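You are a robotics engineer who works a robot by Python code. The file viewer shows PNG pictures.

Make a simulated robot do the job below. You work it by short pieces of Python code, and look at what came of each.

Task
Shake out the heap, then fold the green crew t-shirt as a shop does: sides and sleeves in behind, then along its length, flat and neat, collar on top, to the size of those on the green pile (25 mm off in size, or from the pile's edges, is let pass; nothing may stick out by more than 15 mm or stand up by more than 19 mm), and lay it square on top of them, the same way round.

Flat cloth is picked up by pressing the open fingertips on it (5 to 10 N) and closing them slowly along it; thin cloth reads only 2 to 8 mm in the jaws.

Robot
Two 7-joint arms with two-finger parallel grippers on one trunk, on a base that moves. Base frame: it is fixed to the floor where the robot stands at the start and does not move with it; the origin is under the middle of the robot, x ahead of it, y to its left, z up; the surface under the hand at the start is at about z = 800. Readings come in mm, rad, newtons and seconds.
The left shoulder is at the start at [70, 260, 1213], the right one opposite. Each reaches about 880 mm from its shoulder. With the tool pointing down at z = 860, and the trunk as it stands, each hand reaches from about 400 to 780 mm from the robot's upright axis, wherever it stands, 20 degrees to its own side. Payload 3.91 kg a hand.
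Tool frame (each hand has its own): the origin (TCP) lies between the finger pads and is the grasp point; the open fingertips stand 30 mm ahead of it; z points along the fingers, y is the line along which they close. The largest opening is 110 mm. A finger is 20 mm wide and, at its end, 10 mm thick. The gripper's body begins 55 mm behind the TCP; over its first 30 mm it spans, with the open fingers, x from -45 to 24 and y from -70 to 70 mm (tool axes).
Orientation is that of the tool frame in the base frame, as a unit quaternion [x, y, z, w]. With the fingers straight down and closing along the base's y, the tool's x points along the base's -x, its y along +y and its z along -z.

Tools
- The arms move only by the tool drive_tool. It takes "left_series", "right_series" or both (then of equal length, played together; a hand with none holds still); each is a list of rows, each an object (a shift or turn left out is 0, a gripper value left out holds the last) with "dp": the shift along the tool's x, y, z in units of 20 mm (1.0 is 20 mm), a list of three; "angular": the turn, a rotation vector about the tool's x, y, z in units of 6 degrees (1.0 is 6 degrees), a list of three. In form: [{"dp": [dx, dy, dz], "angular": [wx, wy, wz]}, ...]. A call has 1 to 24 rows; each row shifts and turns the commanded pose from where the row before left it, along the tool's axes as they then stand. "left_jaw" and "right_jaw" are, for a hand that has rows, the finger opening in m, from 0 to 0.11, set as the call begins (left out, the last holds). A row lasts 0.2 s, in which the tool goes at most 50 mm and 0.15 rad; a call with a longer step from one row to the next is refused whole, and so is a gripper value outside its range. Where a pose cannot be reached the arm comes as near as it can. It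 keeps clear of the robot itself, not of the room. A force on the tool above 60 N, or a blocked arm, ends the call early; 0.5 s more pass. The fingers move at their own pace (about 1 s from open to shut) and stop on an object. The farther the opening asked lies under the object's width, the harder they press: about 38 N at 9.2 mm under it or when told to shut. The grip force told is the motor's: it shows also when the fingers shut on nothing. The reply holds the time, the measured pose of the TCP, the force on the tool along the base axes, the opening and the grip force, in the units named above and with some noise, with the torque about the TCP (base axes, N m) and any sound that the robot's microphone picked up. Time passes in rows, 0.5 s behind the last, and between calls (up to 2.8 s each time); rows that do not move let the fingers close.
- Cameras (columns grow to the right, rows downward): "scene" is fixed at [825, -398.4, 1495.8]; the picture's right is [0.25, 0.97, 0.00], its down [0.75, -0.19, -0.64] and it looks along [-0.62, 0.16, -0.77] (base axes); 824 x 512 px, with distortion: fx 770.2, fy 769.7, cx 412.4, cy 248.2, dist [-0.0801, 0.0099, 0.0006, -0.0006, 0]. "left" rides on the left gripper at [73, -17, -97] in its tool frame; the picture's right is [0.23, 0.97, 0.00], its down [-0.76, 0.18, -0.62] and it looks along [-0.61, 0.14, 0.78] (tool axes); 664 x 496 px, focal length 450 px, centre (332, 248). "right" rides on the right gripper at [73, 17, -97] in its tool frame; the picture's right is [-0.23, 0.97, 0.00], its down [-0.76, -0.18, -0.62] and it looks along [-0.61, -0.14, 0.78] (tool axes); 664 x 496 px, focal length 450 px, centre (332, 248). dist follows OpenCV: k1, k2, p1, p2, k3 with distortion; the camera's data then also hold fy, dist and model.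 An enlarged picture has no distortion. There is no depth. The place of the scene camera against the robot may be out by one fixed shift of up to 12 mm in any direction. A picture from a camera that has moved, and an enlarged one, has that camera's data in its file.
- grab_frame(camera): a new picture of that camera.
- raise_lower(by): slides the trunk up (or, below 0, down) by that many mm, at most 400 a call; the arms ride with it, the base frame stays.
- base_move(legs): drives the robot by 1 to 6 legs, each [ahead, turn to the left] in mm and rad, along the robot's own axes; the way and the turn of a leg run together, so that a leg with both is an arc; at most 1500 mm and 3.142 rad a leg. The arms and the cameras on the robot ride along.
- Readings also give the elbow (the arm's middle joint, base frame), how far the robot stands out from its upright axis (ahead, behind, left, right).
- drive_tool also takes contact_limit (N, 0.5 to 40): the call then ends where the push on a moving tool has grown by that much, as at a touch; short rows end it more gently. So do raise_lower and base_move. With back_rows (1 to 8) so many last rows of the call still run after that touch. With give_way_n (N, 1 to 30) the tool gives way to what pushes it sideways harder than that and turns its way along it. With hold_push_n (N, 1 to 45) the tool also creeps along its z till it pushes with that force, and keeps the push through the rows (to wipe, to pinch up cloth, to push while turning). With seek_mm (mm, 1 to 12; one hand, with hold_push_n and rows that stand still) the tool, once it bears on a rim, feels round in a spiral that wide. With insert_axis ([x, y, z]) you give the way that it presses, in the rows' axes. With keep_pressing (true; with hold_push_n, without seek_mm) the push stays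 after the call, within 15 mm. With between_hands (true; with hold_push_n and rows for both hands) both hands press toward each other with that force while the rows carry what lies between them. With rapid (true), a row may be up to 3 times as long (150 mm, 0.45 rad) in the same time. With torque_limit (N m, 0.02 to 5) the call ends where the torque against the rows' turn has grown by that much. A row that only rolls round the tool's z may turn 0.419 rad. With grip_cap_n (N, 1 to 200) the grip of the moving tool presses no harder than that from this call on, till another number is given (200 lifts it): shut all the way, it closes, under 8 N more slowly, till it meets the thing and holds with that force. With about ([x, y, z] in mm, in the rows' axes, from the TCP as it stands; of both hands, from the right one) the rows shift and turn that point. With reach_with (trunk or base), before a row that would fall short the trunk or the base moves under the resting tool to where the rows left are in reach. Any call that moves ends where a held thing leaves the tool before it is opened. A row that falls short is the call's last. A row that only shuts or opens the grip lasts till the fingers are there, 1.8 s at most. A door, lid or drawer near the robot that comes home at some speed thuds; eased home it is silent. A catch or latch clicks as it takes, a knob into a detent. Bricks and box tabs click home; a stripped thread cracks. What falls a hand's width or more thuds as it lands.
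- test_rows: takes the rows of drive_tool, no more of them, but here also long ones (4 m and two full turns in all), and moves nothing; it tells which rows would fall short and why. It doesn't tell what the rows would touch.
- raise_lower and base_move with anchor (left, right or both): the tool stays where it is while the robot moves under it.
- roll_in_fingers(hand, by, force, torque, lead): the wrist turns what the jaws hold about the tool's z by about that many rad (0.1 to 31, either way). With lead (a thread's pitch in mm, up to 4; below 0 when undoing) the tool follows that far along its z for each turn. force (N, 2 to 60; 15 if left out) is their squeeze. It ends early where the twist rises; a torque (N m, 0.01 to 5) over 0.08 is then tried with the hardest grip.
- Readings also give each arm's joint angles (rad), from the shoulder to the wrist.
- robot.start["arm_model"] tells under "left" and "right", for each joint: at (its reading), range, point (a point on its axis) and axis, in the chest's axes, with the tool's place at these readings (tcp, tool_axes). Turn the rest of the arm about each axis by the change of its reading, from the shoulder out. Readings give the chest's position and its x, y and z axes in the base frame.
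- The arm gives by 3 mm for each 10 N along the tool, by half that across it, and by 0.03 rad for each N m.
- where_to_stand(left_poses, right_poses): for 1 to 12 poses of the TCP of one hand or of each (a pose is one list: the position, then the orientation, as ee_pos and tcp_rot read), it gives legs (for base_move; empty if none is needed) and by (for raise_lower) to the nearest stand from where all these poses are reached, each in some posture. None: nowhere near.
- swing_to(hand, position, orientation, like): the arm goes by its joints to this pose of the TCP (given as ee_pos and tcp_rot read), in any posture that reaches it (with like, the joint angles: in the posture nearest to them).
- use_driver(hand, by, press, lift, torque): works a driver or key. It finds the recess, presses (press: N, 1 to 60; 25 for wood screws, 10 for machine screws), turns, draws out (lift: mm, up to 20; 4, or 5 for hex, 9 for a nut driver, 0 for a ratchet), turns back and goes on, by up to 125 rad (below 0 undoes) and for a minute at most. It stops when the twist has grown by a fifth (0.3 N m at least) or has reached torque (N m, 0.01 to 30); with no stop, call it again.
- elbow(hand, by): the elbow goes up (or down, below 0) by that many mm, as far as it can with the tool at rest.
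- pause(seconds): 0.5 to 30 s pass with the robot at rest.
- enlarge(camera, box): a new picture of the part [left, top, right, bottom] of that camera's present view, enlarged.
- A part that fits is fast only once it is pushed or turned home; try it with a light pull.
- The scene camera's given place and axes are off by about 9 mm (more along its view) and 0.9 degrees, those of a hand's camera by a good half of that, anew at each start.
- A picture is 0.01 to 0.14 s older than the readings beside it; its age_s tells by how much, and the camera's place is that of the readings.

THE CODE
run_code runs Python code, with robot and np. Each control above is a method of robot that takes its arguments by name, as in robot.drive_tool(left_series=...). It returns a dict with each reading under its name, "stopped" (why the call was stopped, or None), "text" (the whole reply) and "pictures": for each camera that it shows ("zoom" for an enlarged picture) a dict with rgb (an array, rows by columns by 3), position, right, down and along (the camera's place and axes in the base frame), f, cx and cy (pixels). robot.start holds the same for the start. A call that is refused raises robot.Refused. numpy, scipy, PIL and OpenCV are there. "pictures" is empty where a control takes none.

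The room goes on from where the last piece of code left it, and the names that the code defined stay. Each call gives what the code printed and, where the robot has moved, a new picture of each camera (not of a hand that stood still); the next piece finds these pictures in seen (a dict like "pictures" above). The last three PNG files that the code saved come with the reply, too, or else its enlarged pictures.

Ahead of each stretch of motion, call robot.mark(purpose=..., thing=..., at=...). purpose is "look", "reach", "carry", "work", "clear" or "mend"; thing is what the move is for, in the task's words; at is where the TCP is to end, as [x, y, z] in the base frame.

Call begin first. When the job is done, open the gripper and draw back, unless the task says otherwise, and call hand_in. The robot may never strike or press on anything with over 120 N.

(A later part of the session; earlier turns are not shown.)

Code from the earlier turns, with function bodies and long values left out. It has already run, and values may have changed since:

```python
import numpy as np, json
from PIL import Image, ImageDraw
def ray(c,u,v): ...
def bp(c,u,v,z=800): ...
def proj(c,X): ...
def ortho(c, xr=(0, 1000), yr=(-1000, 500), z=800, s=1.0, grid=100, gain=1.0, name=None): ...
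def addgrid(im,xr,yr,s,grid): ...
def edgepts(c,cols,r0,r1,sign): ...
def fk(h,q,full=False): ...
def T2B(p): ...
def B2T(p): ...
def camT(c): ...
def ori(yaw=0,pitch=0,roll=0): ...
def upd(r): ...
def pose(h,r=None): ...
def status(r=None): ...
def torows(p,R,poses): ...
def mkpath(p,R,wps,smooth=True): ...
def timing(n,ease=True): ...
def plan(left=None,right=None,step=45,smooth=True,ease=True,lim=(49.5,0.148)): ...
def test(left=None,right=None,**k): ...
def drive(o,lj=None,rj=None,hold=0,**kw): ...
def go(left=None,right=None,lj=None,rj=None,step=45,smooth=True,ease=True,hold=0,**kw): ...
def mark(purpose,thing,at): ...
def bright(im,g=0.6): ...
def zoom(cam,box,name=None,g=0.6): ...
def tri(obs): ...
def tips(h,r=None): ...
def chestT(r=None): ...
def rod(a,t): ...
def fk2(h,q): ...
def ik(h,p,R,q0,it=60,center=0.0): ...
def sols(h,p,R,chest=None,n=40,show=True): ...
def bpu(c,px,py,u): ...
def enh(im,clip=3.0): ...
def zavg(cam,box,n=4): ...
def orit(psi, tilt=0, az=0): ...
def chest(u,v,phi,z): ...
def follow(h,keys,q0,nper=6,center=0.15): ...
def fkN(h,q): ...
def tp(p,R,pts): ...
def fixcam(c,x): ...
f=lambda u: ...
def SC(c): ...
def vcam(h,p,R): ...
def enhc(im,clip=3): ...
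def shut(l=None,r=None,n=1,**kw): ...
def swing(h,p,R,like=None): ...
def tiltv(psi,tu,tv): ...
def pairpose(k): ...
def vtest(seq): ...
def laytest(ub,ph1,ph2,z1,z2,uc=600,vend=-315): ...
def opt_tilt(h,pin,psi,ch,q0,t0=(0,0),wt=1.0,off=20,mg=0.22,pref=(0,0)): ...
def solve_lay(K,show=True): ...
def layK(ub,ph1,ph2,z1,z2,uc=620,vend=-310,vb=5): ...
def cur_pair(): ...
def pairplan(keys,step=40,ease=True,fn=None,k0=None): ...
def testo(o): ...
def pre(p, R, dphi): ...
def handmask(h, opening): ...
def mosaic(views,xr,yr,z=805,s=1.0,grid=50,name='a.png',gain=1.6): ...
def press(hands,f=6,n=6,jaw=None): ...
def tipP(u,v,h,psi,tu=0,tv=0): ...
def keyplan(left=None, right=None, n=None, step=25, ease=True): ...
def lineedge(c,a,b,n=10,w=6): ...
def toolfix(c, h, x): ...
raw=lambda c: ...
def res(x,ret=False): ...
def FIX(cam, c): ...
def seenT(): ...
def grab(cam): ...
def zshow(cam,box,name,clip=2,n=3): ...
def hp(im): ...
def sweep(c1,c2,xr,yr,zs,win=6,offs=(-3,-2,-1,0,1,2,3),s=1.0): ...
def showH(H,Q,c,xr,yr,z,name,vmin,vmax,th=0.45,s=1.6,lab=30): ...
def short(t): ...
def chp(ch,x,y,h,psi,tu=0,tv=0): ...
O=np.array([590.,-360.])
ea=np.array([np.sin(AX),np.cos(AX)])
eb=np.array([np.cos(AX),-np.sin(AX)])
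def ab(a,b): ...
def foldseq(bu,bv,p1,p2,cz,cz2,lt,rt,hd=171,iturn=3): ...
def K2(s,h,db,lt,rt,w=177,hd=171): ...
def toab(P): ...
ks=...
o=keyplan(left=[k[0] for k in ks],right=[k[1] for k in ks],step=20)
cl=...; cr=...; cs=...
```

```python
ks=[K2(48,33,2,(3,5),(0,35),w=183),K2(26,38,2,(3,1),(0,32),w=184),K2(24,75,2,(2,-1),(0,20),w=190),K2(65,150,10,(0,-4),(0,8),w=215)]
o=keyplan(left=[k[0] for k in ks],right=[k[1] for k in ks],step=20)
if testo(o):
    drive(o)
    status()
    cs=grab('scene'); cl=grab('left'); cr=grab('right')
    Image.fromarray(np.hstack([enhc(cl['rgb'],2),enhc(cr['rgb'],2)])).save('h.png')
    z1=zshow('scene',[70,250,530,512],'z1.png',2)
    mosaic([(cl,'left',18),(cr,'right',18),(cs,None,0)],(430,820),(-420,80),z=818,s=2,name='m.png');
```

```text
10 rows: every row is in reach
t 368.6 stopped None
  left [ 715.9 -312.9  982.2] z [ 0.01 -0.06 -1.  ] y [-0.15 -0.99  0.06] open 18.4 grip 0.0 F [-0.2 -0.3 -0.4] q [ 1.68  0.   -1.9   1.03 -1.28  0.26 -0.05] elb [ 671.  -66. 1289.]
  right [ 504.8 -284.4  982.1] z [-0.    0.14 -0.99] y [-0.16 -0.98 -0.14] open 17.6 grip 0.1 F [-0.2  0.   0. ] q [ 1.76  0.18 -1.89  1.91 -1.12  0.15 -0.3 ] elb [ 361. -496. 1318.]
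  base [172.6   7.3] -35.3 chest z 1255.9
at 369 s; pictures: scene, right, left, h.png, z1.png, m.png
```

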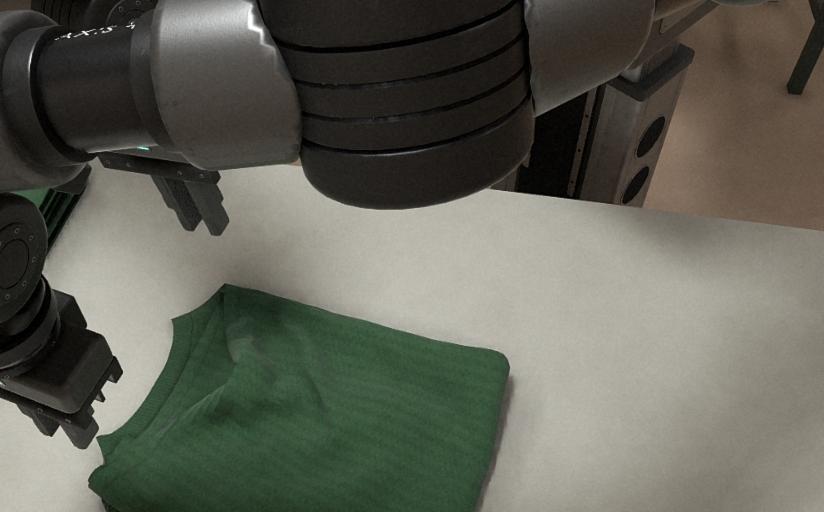

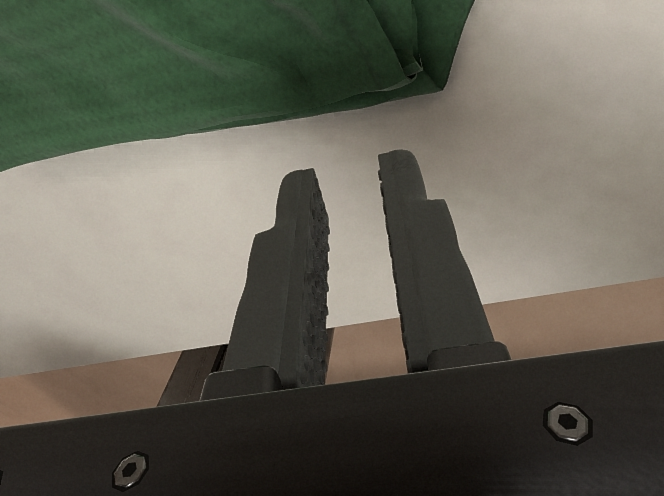

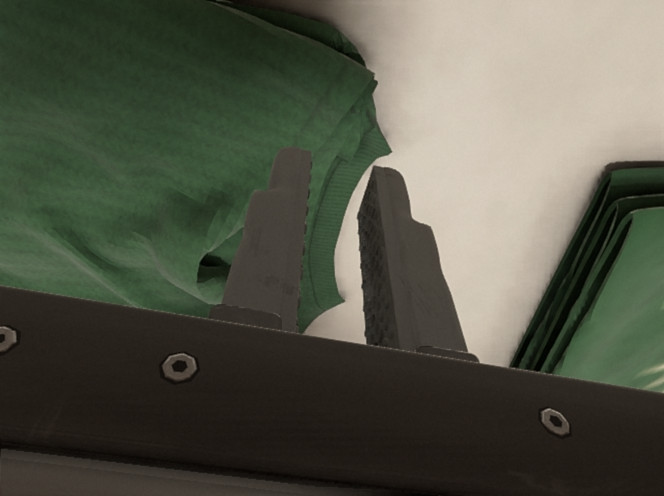

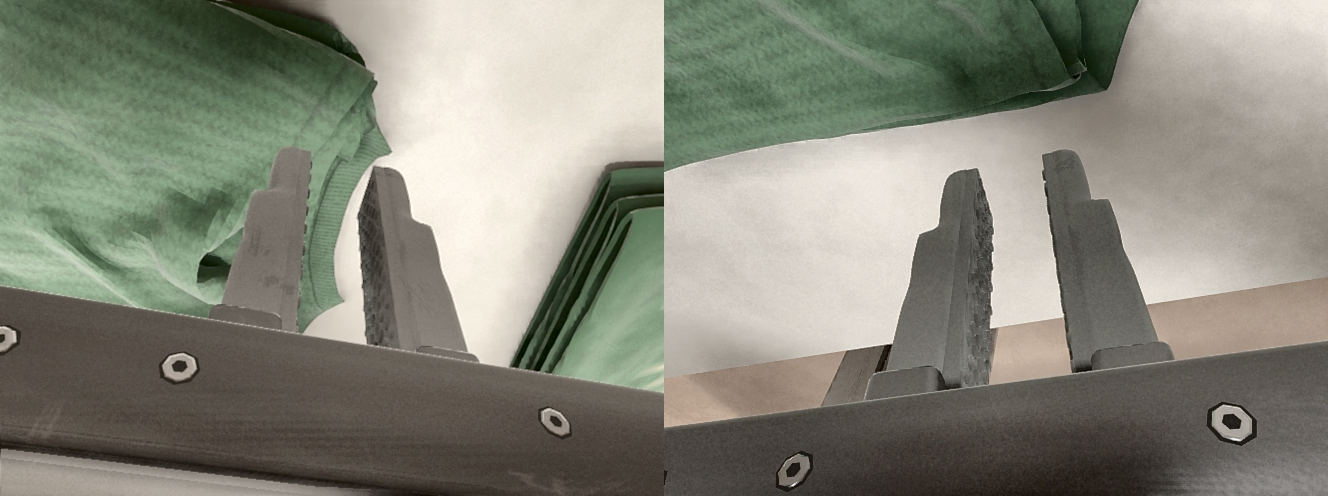

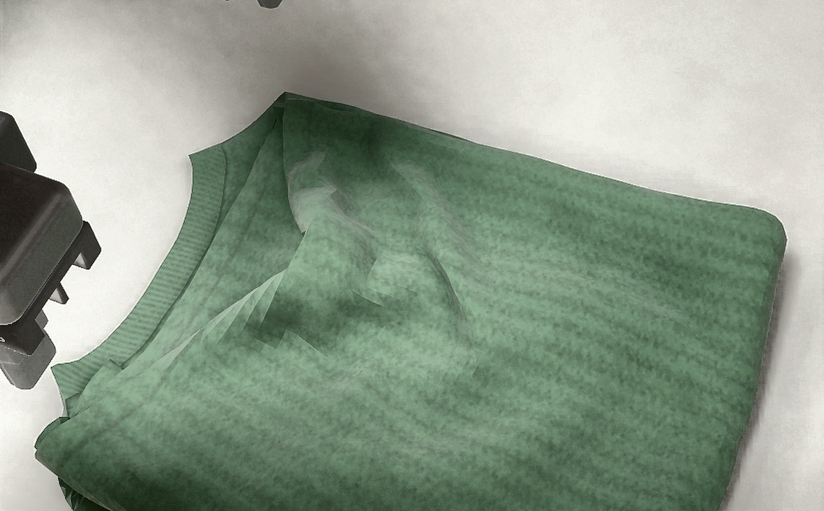

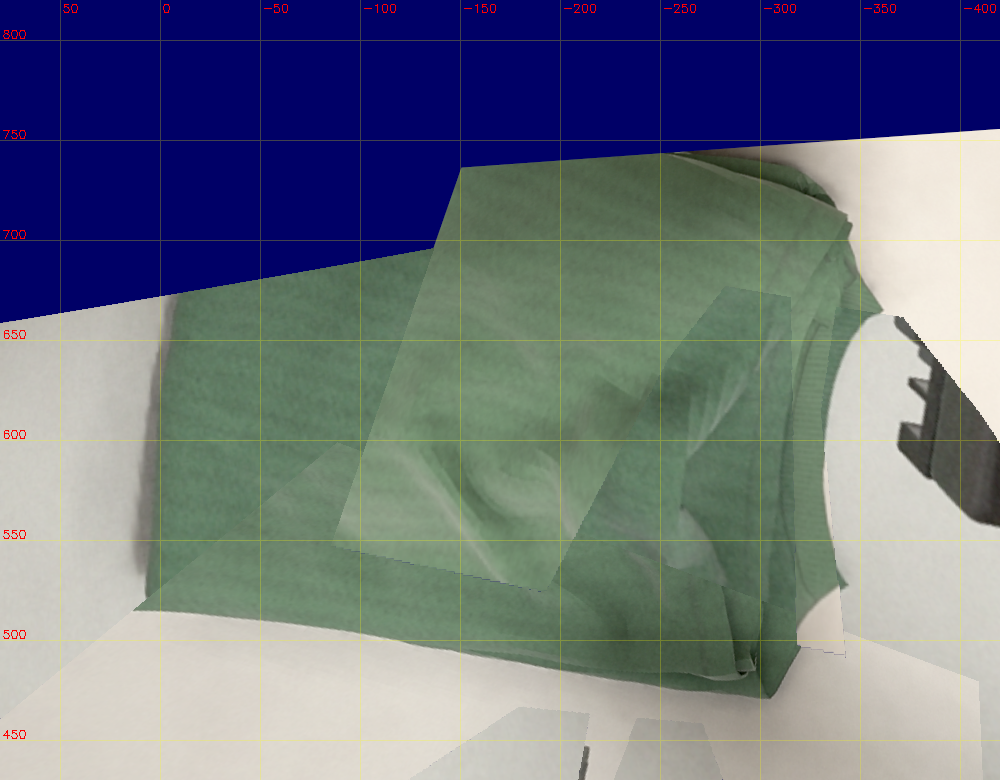

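```python
zl=FIX('left',zavg('left',[0,0,480,360],3))
H,Q=sweep(z1,zl,(500,760),(-380,-80),list(range(801,885,2)),win=5)
showH(H,Q,z1,(500,760),(-380,-80),835,'H.png',811,871,s=2.2,lab=20)
z2=zshow('left',[220,0,460,180],'z2.png',3)
z3=zshow('right',[300,0,480,135],'z3.png',3)
```

```text
offset 1 score 0.46 parallax 0.65
at 369 s; pictures: H.png, z2.png, z3.png
```

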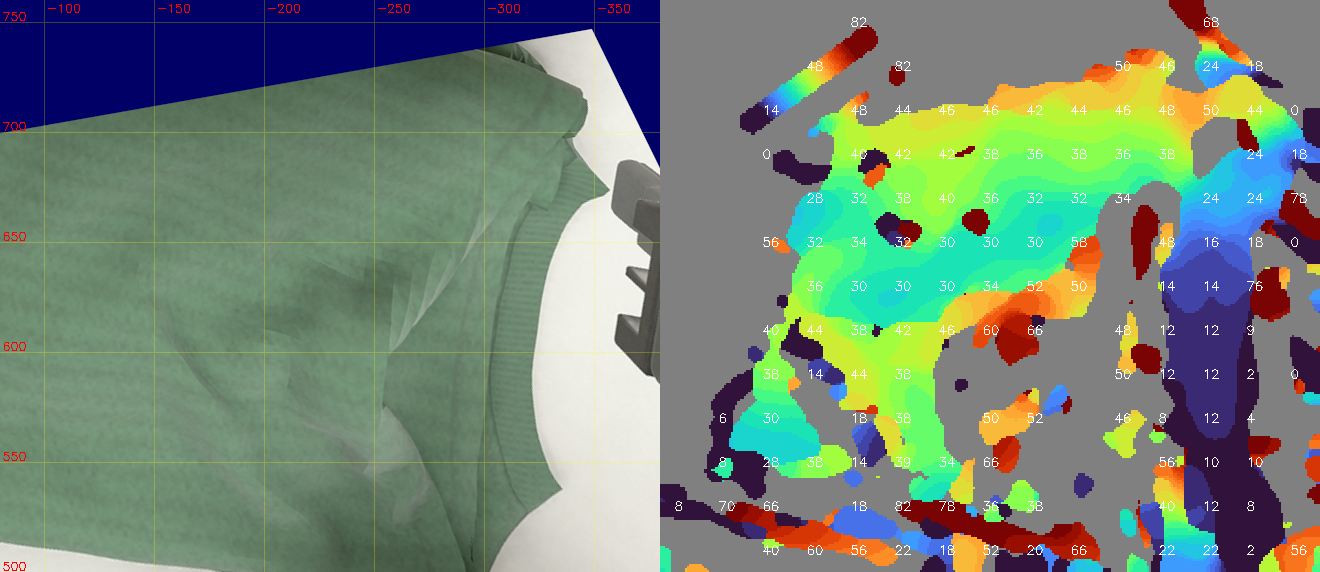

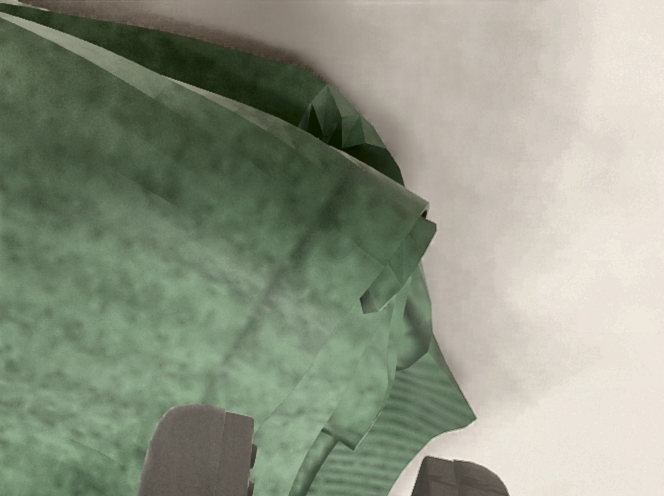

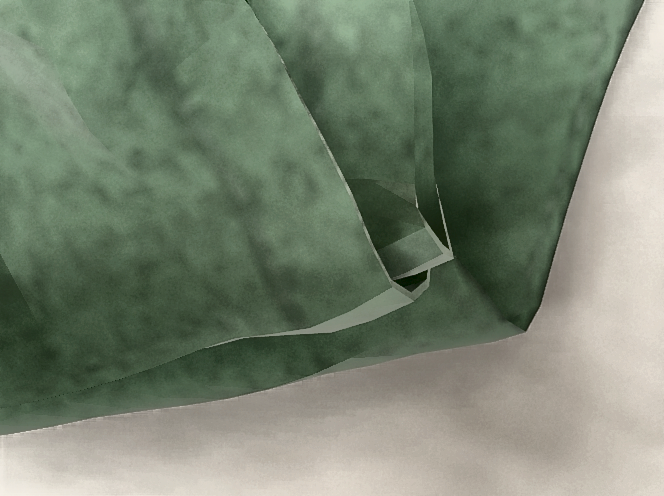

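```python
zr=FIX('right',zavg('right',[0,0,480,200],3))
H,Q=sweep(z1,zr,(450,620),(-330,-60),list(range(801,875,2)),win=5)
showH(H,Q,z1,(450,620),(-330,-60),830,'H.png',801,861,s=2.4,lab=18)
z2=zshow('left',[490,140,664,390],'z2.png',2)
z3=zshow('scene',[420,320,560,512],'z3.png',2)
```

```text
offset 2 score 0.5 parallax 0.91
at 369 s; pictures: H.png, z2.png, z3.png
```

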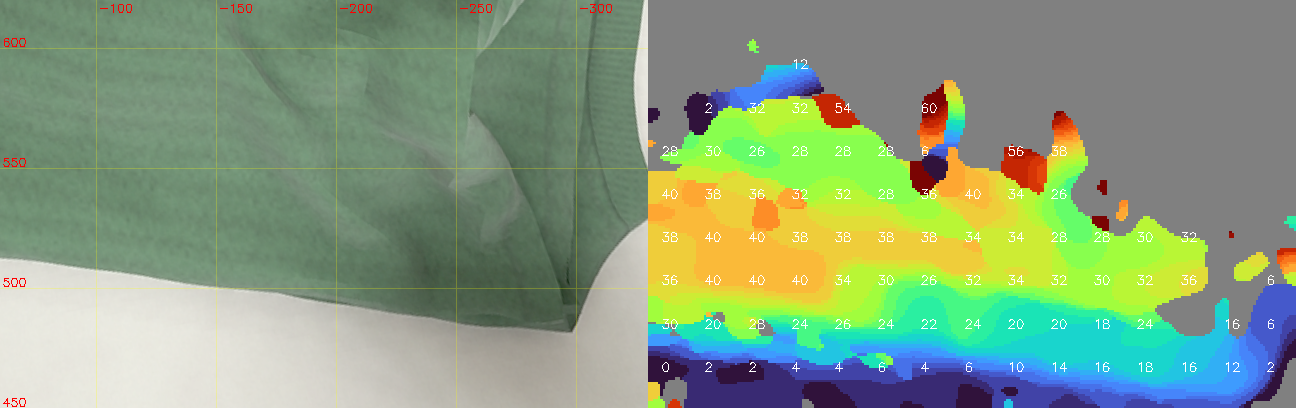

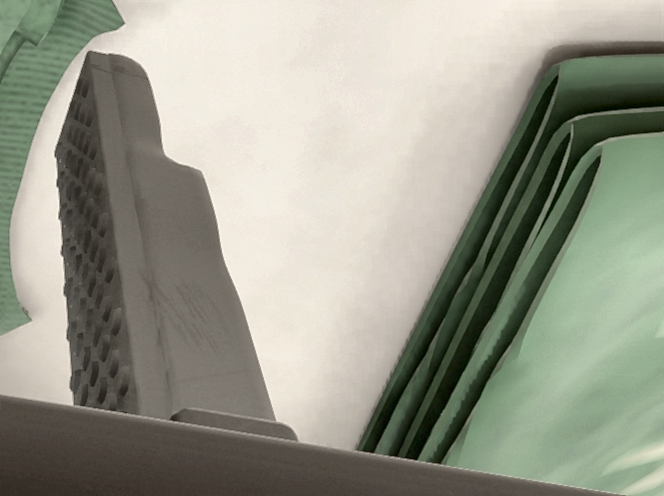

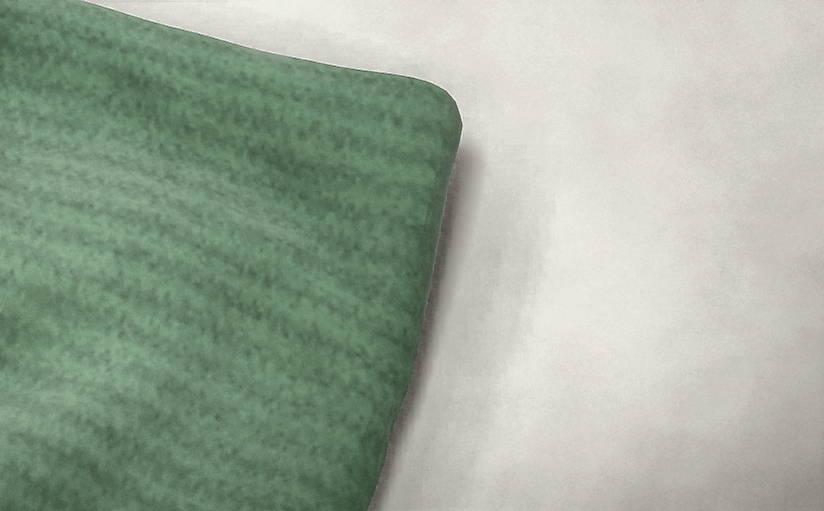

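```python
for p in [(415,50),(795,90),(15,55),(0,0),(100,0),(200,0),(300,0),(100,130),(0,120),(765,0)]: print(p,bp(cs,*p,0).round())
print('pile in left cam', [bp(cl,*p,z).round() for p,z in [((636,165),806),((632,210),857),((553,378),857)]])
zl=FIX('left',zavg('left',[220,0,460,180],3)); zs=FIX('scene',zavg('scene',[70,410,190,512],3))
Image.fromarray(enhc(zs['rgb'],3)).save('z1.png')
print('collar tip',tri([(zl,477,419),(cs,97,436)]))
for z in (808,820,830,845):
    print(z,'hemcorner',toab(bp(zl,428,205,z)),'crumple',toab(bp(zl,330,86,z)),'sh1',toab(bp(zl,404,185,z)),'sh2',toab(bp(zl,432,340,z)),'edge',toab(bp(zl,200,45,z)))
zr=FIX('right',zavg('right',[300,0,480,135],3))
print('near shoulder',tri([(zr,527,331),(cs,224,284)]),toab(tri([(zr,527,331),(cs,224,284)])[0]))
for z in (820,830,838):
    print(z,'hem back corner',toab(bp(zr,452,258,z)),'front corner',toab(bp(zr,410,298,z)),'front edge',toab(bp(zr,310,120,z)),'back edge',toab(bp(zr,430,80,z)))
print('shoulder edge',toab(bp(zr,600,90,806)),toab(bp(zr,640,5,806)))
```

```text
(415, 50) [-1058.  -362.     0.]
(795, 90) [-1079.   814.     0.]
(15, 55) [ -832. -1631.     0.]
(0, 0) [-1120. -1851.     0.]
(100, 0) [-1167. -1488.     0.]
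(200, 0) [-1217. -1138.     0.]
(300, 0) [-1269.  -797.     0.]
(100, 130) [ -540. -1193.     0.]
(0, 120) [ -534. -1514.    -0.]
(765, 0) [-1570.   783.     0.]
pile in left cam [array([ 658., -541.,  806.]), array([ 652., -509.,  857.]), array([ 482., -525.,  857.])]
collar tip (array([ 670. , -359.6,  828.7]), [0.2, 0.2])
808 hemcorner [ 34. 115.] crumple [ 60. 133.] sh1 [ 40. 118.] sh2 [24. 86.] edge [ 87. 135.]
820 hemcorner [ 36. 118.] crumple [ 62. 136.] sh1 [ 42. 121.] sh2 [27. 91.] edge [ 88. 137.]
830 hemcorner [ 39. 121.] crumple [ 63. 138.] sh1 [ 44. 124.] sh2 [29. 94.] edge [ 88. 139.]
845 hemcorner [ 42. 125.] crumple [ 65. 140.] sh1 [ 47. 127.] sh2 [ 33. 100.] edge [ 88. 142.]
near shoulder (array([ 469.4, -305.6,  812. ]), [1.4, 1.4]) [  34. -128.]
820 hem back corner [  44. -113.] front corner [  51. -118.] front edge [ 62. -91.] back edge [ 45. -89.]
830 hem back corner [  44. -110.] front corner [  50. -114.] front edge [ 61. -88.] back edge [ 45. -86.]
838 hem back corner [  44. -107.] front corner [  50. -111.] front edge [ 60. -86.] back edge [ 44. -84.]
shoulder edge [ 22. -98.] [ 16. -88.]
at 369 s; pictures: z1.png
```

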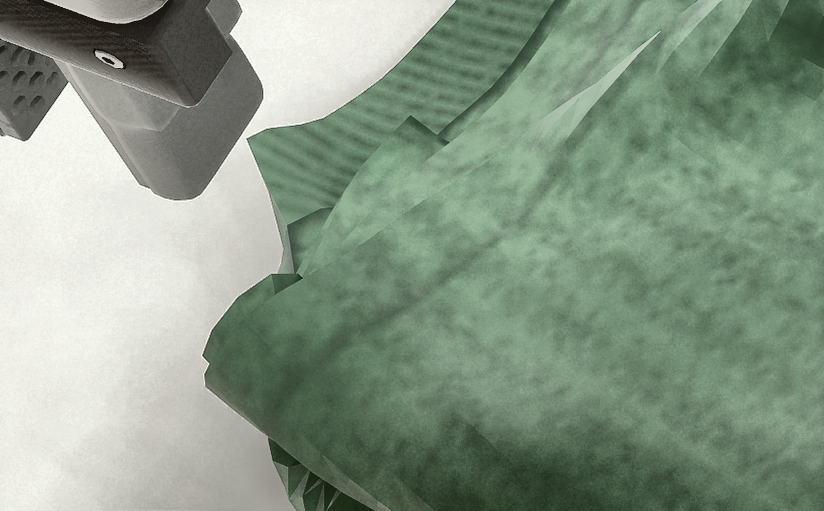

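```python
def tl(t): return tuple(t*ea)   # lean along the shirt's axis
def toAB(a,b,h,t,hd=170.5): return (*ab(a,b),h,hd,*tl(t))
o=keyplan(left=[toAB(47,107,75,4),toAB(47,107,3,5)],right=[toAB(42,-101,75,5),toAB(42,-101,3,5.5)],step=22); testo(o)
def pp(cu,cv,h,ang,w,lean):
    # ang: direction that the print faces (deg); lean>0: fingers point that way
    d=np.array([np.cos(np.radians(ang)),np.sin(np.radians(ang))]); n=np.array([-d[1],d[0]]); c=np.array([cu,cv])
    return (*(c+n*w/2),h,ang+270,*(lean*d)),(*(c-n*w/2),h,ang+270,*(lean*d))
for (bu,bv,ph,cz) in [(100,-380,-35,1400),(40,-450,-20,1400),(-20,-520,-12,1400),(-60,-560,-8,1380),(-100,-650,0,1350),(-60,-650,0,1400)]:
  for ln in (30,45):
    ch=chest(bu,bv,ph,cz); seq=[]
    c0=ch[0][:2]+480*np.array([np.cos(np.radians(ph)),np.sin(np.radians(ph))])
    for k in [pp(*c0,400,ph-25,208,10),pp(*c0,420,2.3,208,15),pp(640,-650,400,2.3,208,20),pp(560,-653,290,2.3,208,25),pp(440,-658,200,2.3,208,ln),pp(345,-662,85,2.3,208,ln),pp(305,-663,90,2.3,208,ln)]:
        seq.append((tipP(*k[0]),tipP(*k[1]),ch))
    print((bu,bv,ph,cz,ln),short(vtest(seq)))
```

```text
7 rows: left hand would fall short: row 7 (row 7: joint 2, 3 at its end (1 is at the shoulder); short by 7.0 mm and 0.0 rad; another posture of the arm reaches the last pose; with reach_with the robot looks for a place from which the rows are in reach)
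(100, -380, -35, 1400, 30) l r5, 6, 7 joint 5, 7 at its end (1 is at t 49.0/0.035 | r r7 joint 3, 7 at its end (1 is at t 8.0/0.0
(100, -380, -35, 1400, 45) l r5, 6, 7 joint 5, 7 at its end (1 is at t 96.0/0.209 | r r6, 7 joint 3, 7 at its end (1 is at t 124.0/0.0
(40, -450, -20, 1400, 30) l r6, 7 joint 2, 5 at its end (1 is at t 119.0/0.0
(40, -450, -20, 1400, 45) l r5, 6, 7 joint 2, 5 at its end (1 is at t 54.0/0.122 | r r6, 7 joint 3, 7 at its end (1 is at t 123.0/0.0
(-20, -520, -12, 1400, 30) l r7 joint 2, 5 at its end (1 is at t 35.0/0.0
(-20, -520, -12, 1400, 45) l r5, 6, 7 joint 2, 5 at its end (1 is at t 17.0/0.035 | r r6, 7 joint 3, 7 at its end (1 is at t 76.0/0.0
(-60, -560, -8, 1380, 30) OK
(-60, -560, -8, 1380, 45) l r6, 7 joint 2, 5 at its end (1 is at t 119.0/0.0
(-100, -650, 0, 1350, 30) OK
(-100, -650, 0, 1350, 45) l r6, 7 joint 3, 5 at its end (1 is at t 38.0/0.0 | r r6, 7 the arm would meet the other arm 59.0/0.0
(-60, -650, 0, 1400, 30) OK
(-60, -650, 0, 1400, 45) l r6, 7 joint 3, 5 at its end (1 is at t 100.0/0.0 | r r6, 7 the arm would meet the other arm 121.0/0.0
at 369 s; pictures: scene
```

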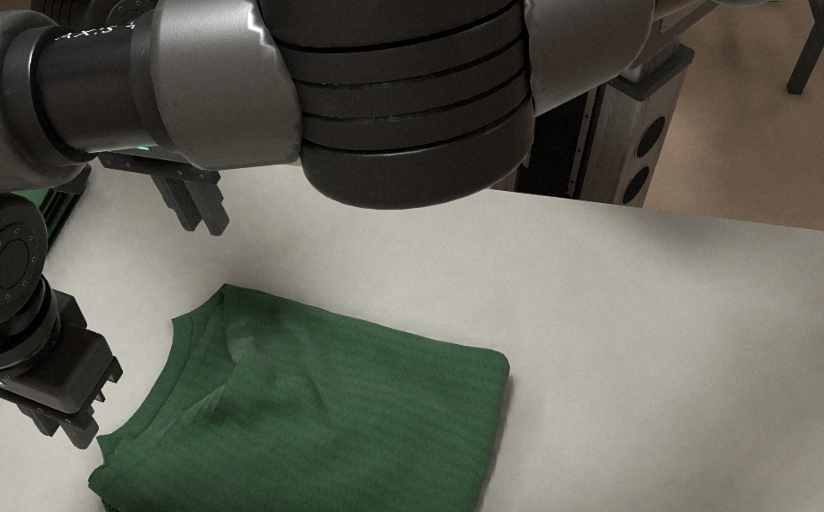

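```python
for (bu,bv,ph,cz) in [(172.6,7.3,-35.3,1220),(172.6,7.3,-35.3,1190),(197,-10,-35.3,1256),(172.6,7.3,-40,1256)]:
    ch=chest(bu,bv,ph,cz)
    seq=[(tipP(*toAB(47,107,75,4)),tipP(*toAB(42,-101,75,5)),ch),(tipP(*toAB(47,107,-3,5)),tipP(*toAB(42,-101,-3,5.5)),ch),(tipP(*toAB(60,107,80,0)),tipP(*toAB(55,-101,80,0)),ch),(tipP(*toAB(150,107,200,0)),tipP(*toAB(150,-101,200,5)),ch),(tipP(*toAB(250,107,300,-10)),tipP(*toAB(250,-101,300,15)),ch)]
    print((bu,bv,ph,cz),short(vtest(seq)))
for (bu,bv,ph,cz) in [(-130,-650,0,1350),(-130,-650,0,1300),(-160,-650,0,1330),(-130,-600,-4,1350)]:
  for ln in (35,42):
    ch=chest(bu,bv,ph,cz); seq=[]
    c0=ch[0][:2]+480*np.array([np.cos(np.radians(ph)),np.sin(np.radians(ph))])
    for k in [pp(*c0,400,ph-25,208,10),pp(*c0,420,2.3,208,15),pp(640,-650,400,2.3,208,20),pp(560,-653,290,2.3,208,25),pp(440,-658,200,2.3,208,ln),pp(345,-662,85,2.3,208,ln),pp(295,-663,90,2.3,208,ln)]:
        seq.append((tipP(*k[0]),tipP(*k[1]),ch))
    print((bu,bv,ph,cz,ln),short(vtest(seq)))
```

```text
(172.6, 7.3, -35.3, 1220) OK
(172.6, 7.3, -35.3, 1190) OK
(197, -10, -35.3, 1256) OK
(172.6, 7.3, -40, 1256) OK
(-130, -650, 0, 1350, 35) OK
(-130, -650, 0, 1350, 42) l r7 joint 3, 5 at its end (1 is at t 19.0/0.017 | r r7 the arm would meet the other arm 29.0/0.0
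(-130, -650, 0, 1300, 35) OK
(-130, -650, 0, 1300, 42) l r7 joint 2, 3, 5 at its end (1 is a 18.0/0.0 | r r7 the arm would meet the other arm 39.0/0.0
(-160, -650, 0, 1330, 35) l r3 joint 3 at its end (1 is at the  24.0/0.0 | r r3 joint 3 at its end (1 is at the  28.0/0.0
(-160, -650, 0, 1330, 42) l r3 joint 3 at its end (1 is at the  24.0/0.0 | r r3, 7 joint 3 at its end (1 is at the  28.0/0.0
(-130, -600, -4, 1350, 35) OK
(-130, -600, -4, 1350, 42) l r7 joint 2, 3, 5 at its end (1 is a 19.0/0.0
at 369 s; pictures: scene
```

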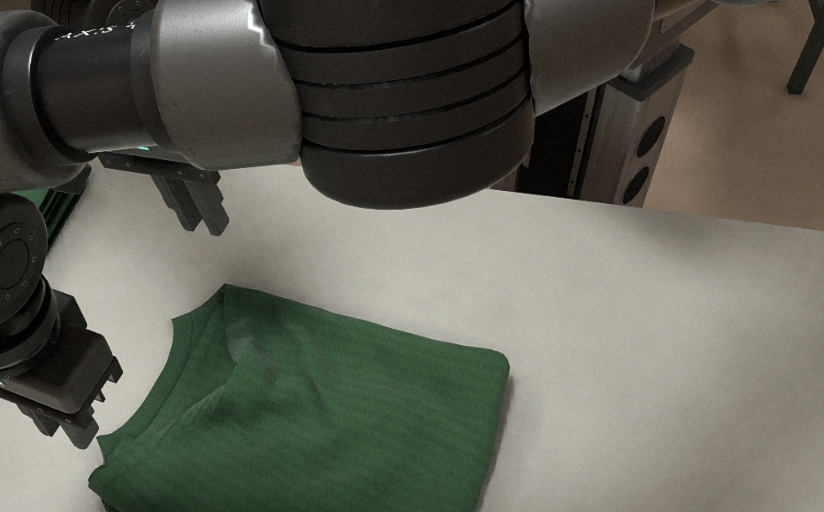

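```python
mark('reach','shoulder corners of the folded green t-shirt',(*ab(45,3),836))
upd(robot.raise_lower(by=-36))
o=keyplan(left=[toAB(47,107,68,5)],right=[toAB(42,-101,62,5.5)],step=22)
if testo(o):
    drive(o,lj=52,rj=52)
    status()
    cs=grab('scene'); cl=grab('left'); cr=grab('right')
    z2=zshow('left',[200,0,480,260],'z2.png',3); z3=zshow('right',[200,0,480,260],'z3.png',3)
```

```text
3 rows: every row is in reach
t 371.0 stopped None
  left [ 702.7 -334.8  899.9] z [ 0.01  0.08 -1.  ] y [-0.17 -0.98 -0.08] open 52.2 grip 0.2 F [ 0.  -0.3 -0.1] q [ 1.61 -0.3  -2.26  0.6  -1.26  0.58 -0.17] elb [ 592. -139. 1214.]
  right [ 497.3 -305.4  893. ] z [ 0.01  0.09 -1.  ] y [-0.17 -0.98 -0.09] open 51.6 grip 0.0 F [-0.1 -0.4  0.2] q [ 1.68  0.19 -1.97  1.89 -1.09  0.02 -0.34] elb [ 360. -502. 1249.]
  base [172.6   7.3] -35.3 chest z 1219.4
at 371 s; pictures: scene, right, left, z2.png, z3.png
```

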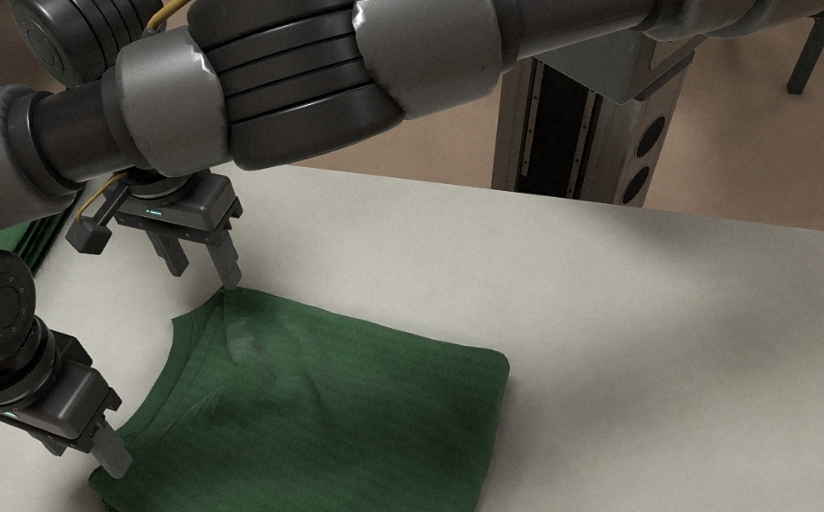

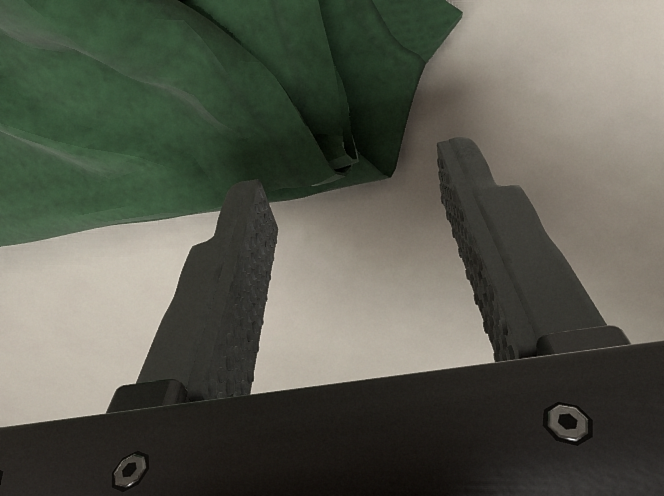

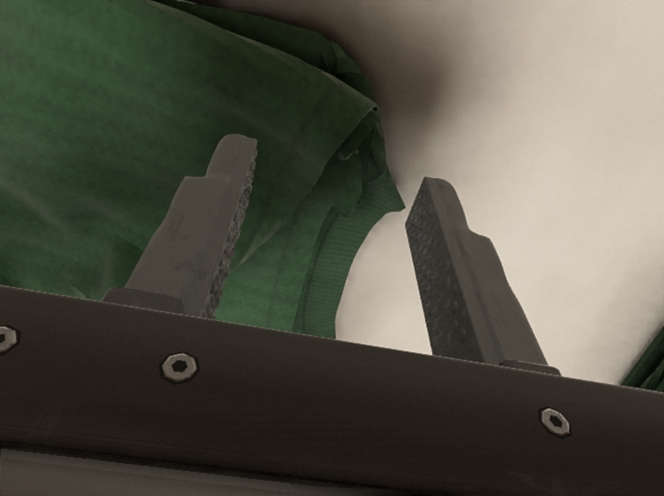

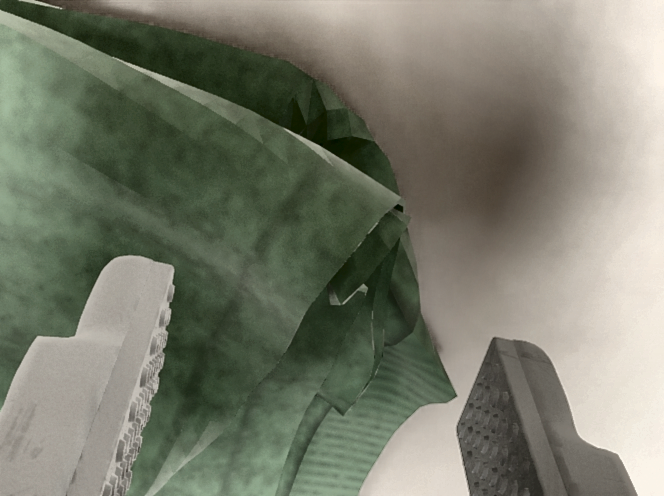

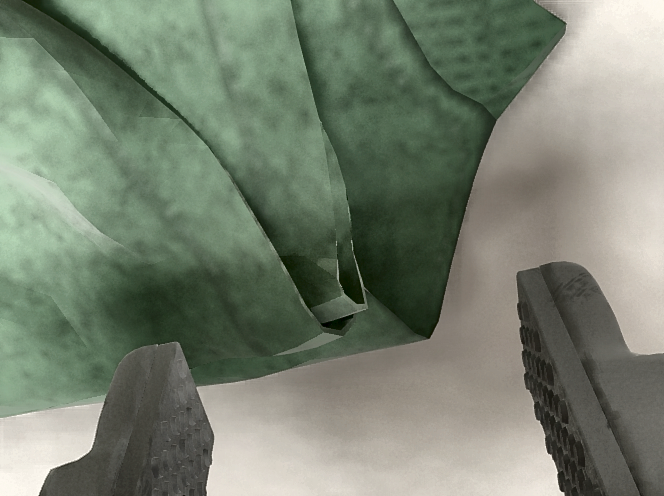

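```python
for nm,p,q in [('collar tip',(477,419),(456,398)),('hem corner',(428,205),(402,204)),('crumple',(330,86),(314,80)),('shoulder',(432,340),(417,322)),('backhem',(355,447),(344,414))]:
    P,e=tri([(zl,*p),(z2,*q)]); print(nm,toab(P),round(P[2]-801),e)
for nm,p,q in [('n shoulder',(527,331),(431,338)),('n back hem',(452,258),(367,306)),('n front hem',(393,284),(322,326))]:
    P,e=tri([(zr,*p),(z3,*q)]); print(nm,toab(P),round(P[2]-801),e)
print(toab(bp(z3,496,120,806)),toab(bp(z3,465,220,806)),toab(bp(z3,566,25,806)))
```

```text
collar tip [12. 76.] 21 [0.2, 0.2]
hem corner [ 38. 121.] 29 [0.2, 0.2]
crumple [ 61. 135.] 13 [0.3, 0.3]
shoulder [25. 88.] 12 [0.2, 0.2]
backhem [36. 60.] 16 [0.1, 0.1]
n shoulder [  34. -130.] 10 [0.0, 0.0]
n back hem [  44. -110.] 28 [0.1, 0.1]
n front hem [  53. -110.] 34 [0.5, 0.5]
[ 15. -86.] [  23. -106.] [  1. -72.]
at 371 s; pictures: none, as the robot has not moved
```

```python
o=keyplan(left=[toAB(45,104,10,5.5)],right=[toAB(42,-101,10,5.5)],step=16)
if testo(o):
    drive(o,lj=48)
    press(['left','right'],f=9,n=4)
    print(pose('left')[0].round(1),pose('right')[0].round(1))
    a=grab('left'); a2=grab('right')
    Image.fromarray(np.hstack([enhc(a['rgb'],2),enhc(a2['rgb'],2)])).save('h0.png')
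```

```text
5 rows: every row is in reach
[ 699.1 -334.8  837. ] [ 496.3 -304.1  835.6]
at 374 s; pictures: scene, right, left, h0.png
```

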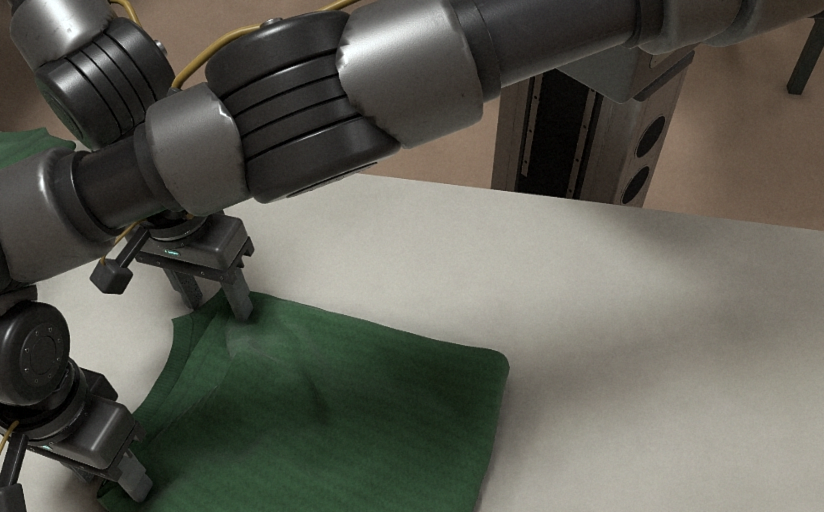

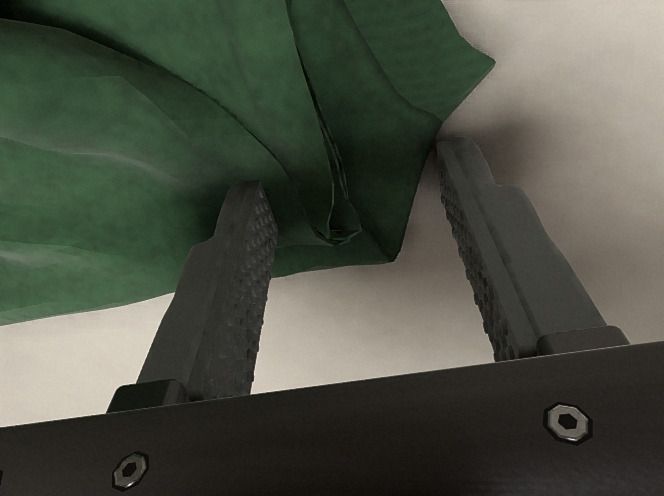

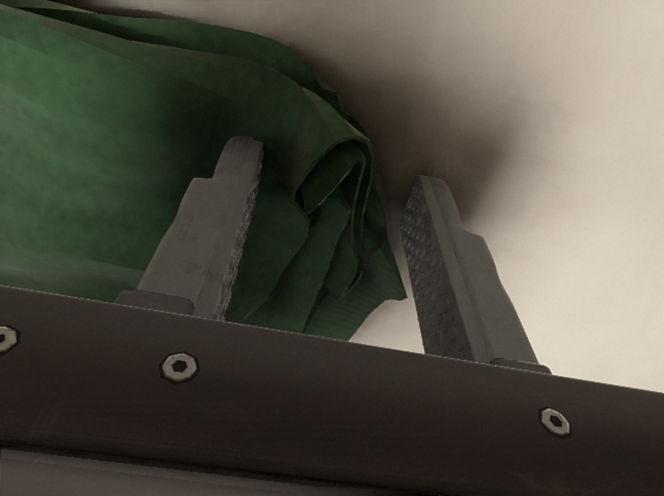

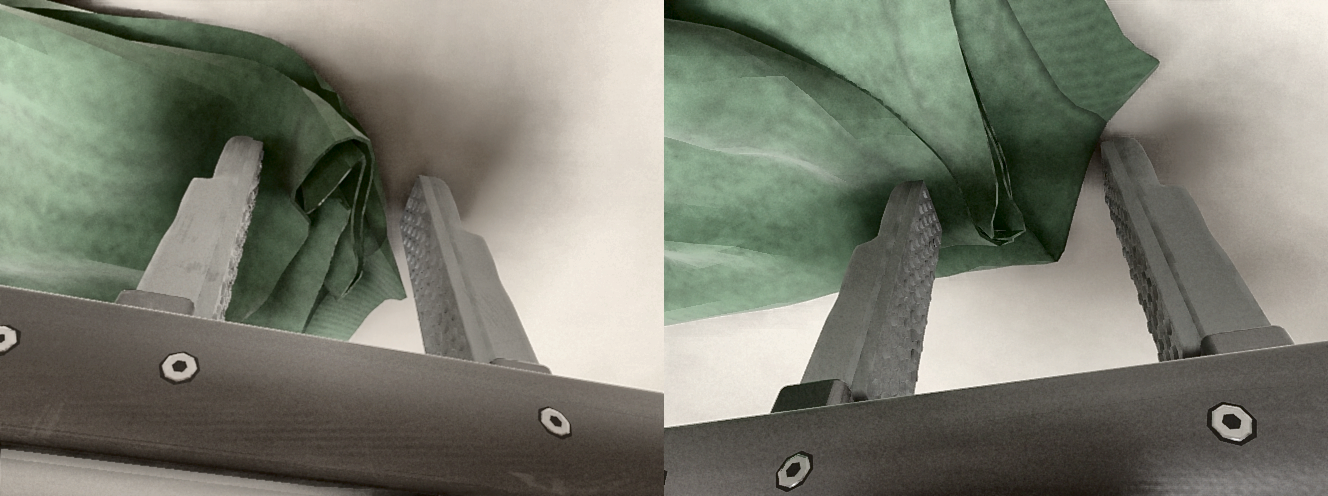

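```python
press(['left','right'],f=9,n=6,jaw=0)
status()
a=grab('left'); a2=grab('right')
Image.fromarray(np.hstack([enhc(a['rgb'],2),enhc(a2['rgb'],2)])).save('h0.png')
```

```text
t 380.1 stopped None
  left [ 699.2 -334.8  836. ] z [ 0.02  0.09 -1.  ] y [-0.16 -0.98 -0.1 ] open 6.2 grip 20.1 F [-1.3 -0.3  9.2] q [ 1.46 -0.39 -2.51  0.42 -1.11  0.73 -0.1 ] elb [ 564. -151. 1157.]
  right [ 496.6 -302.7  837.6] z [ 0.02  0.1  -0.99] y [-0.16 -0.98 -0.1 ] open 7.2 grip 6.5 F [0.6 0.9 9.2] q [ 1.56  0.18 -2.02  1.81 -1.04 -0.07 -0.42] elb [ 365. -499. 1203.]
  base [172.6   7.3] -35.3 chest z 1219.6
at 380 s; pictures: scene, right, left, h0.png
```

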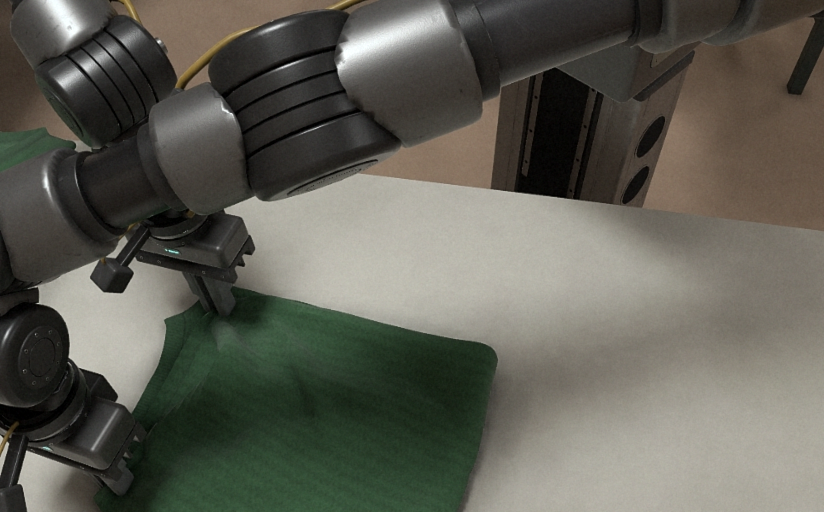

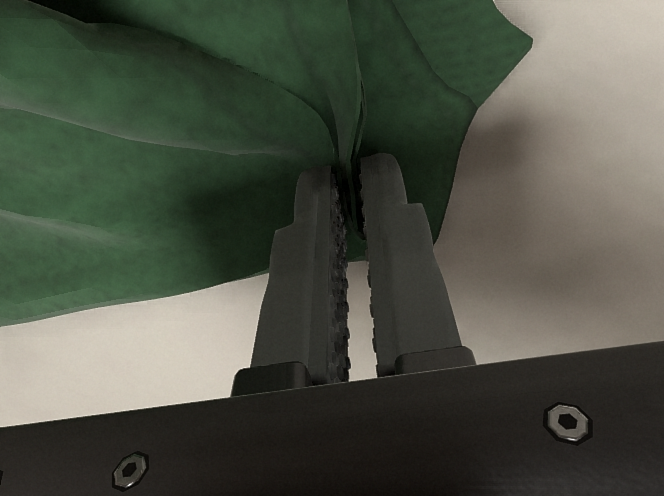

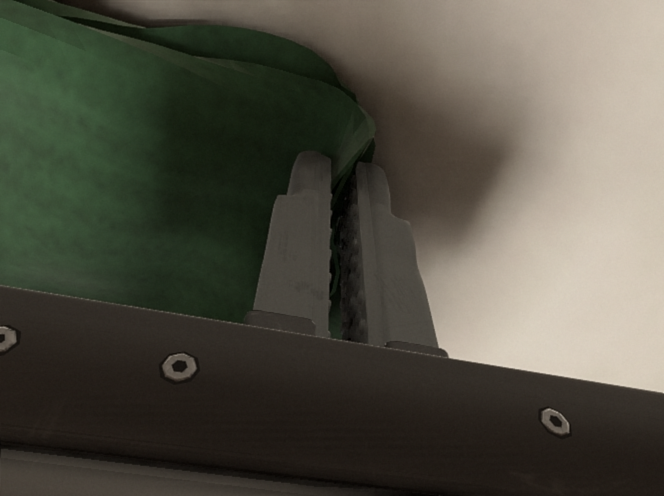

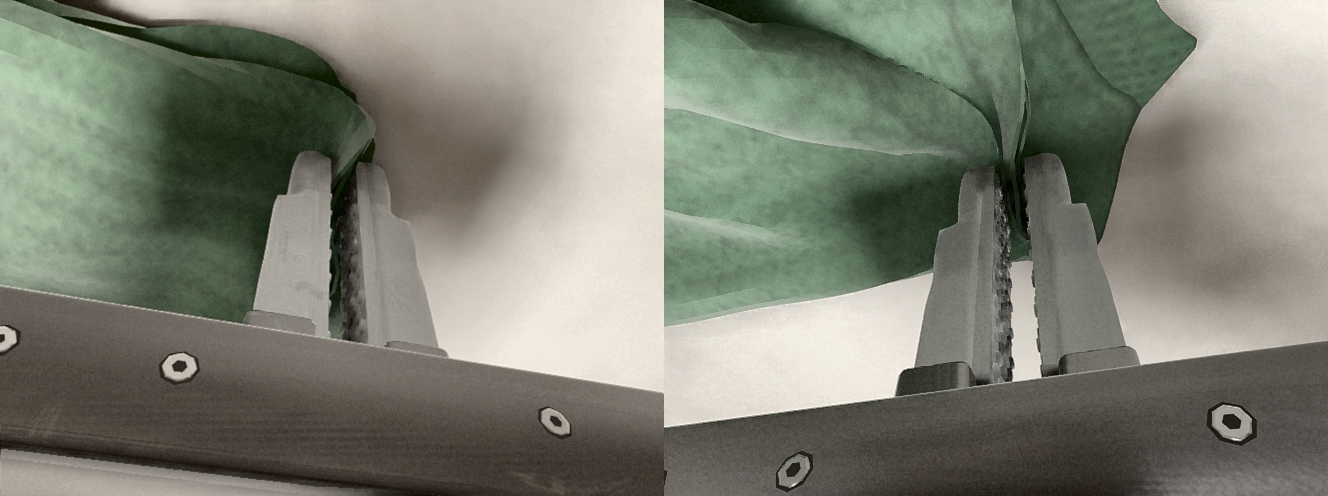

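```python
mark('mend','near shoulder corner of the green t-shirt (grip anew)',(*ab(46,-110),836))
def toAB2(a,b,h,ang,t=0):
    # closing direction turned by ang from the shirt's axis toward +b; t: fingers lean inward along it
    d=np.cos(np.radians(ang))*ea+np.sin(np.radians(ang))*eb
    return (*ab(a,b),h,170.5-ang,*(t*d))
o=keyplan(right=[toAB2(38,-101,16,0,5.5),toAB2(28,-103,30,5,5.5),toAB2(34,-108,52,40,5.5),toAB2(46,-110,56,75,5.5)],step=18)
if testo(o):
    shut(r=26)
    drive(o,rj=46)
    status()
    cs=grab('scene'); cl=grab('left'); cr=grab('right')
    z3=zshow('right',[180,0,520,300],'z3.png',3)
    z1=zshow('scene',[140,250,300,380],'z1.png',3)
```

```text
13 rows: every row is in reach
t 385.7 stopped None
  left [ 699.2 -335.   835.9] z [ 0.01  0.1  -1.  ] y [-0.16 -0.98 -0.1 ] open 6.0 grip 19.6 F [-1.6  0.5 10.2] q [ 1.46 -0.39 -2.51  0.42 -1.11  0.73 -0.1 ] elb [ 564. -151. 1157.]
  right [ 486.2 -297.7  883. ] z [ 0.09  0.   -1.  ] y [-0.99 -0.1  -0.09] open 45.6 grip 0.1 F [0.2 0.1 0.2] q [ 1.58  0.18 -1.87  1.98 -1.25 -0.19  1.06] elb [ 364. -500. 1215.]
  base [172.6   7.3] -35.3 chest z 1219.5
at 386 s; pictures: scene, right, z3.png, z1.png
```

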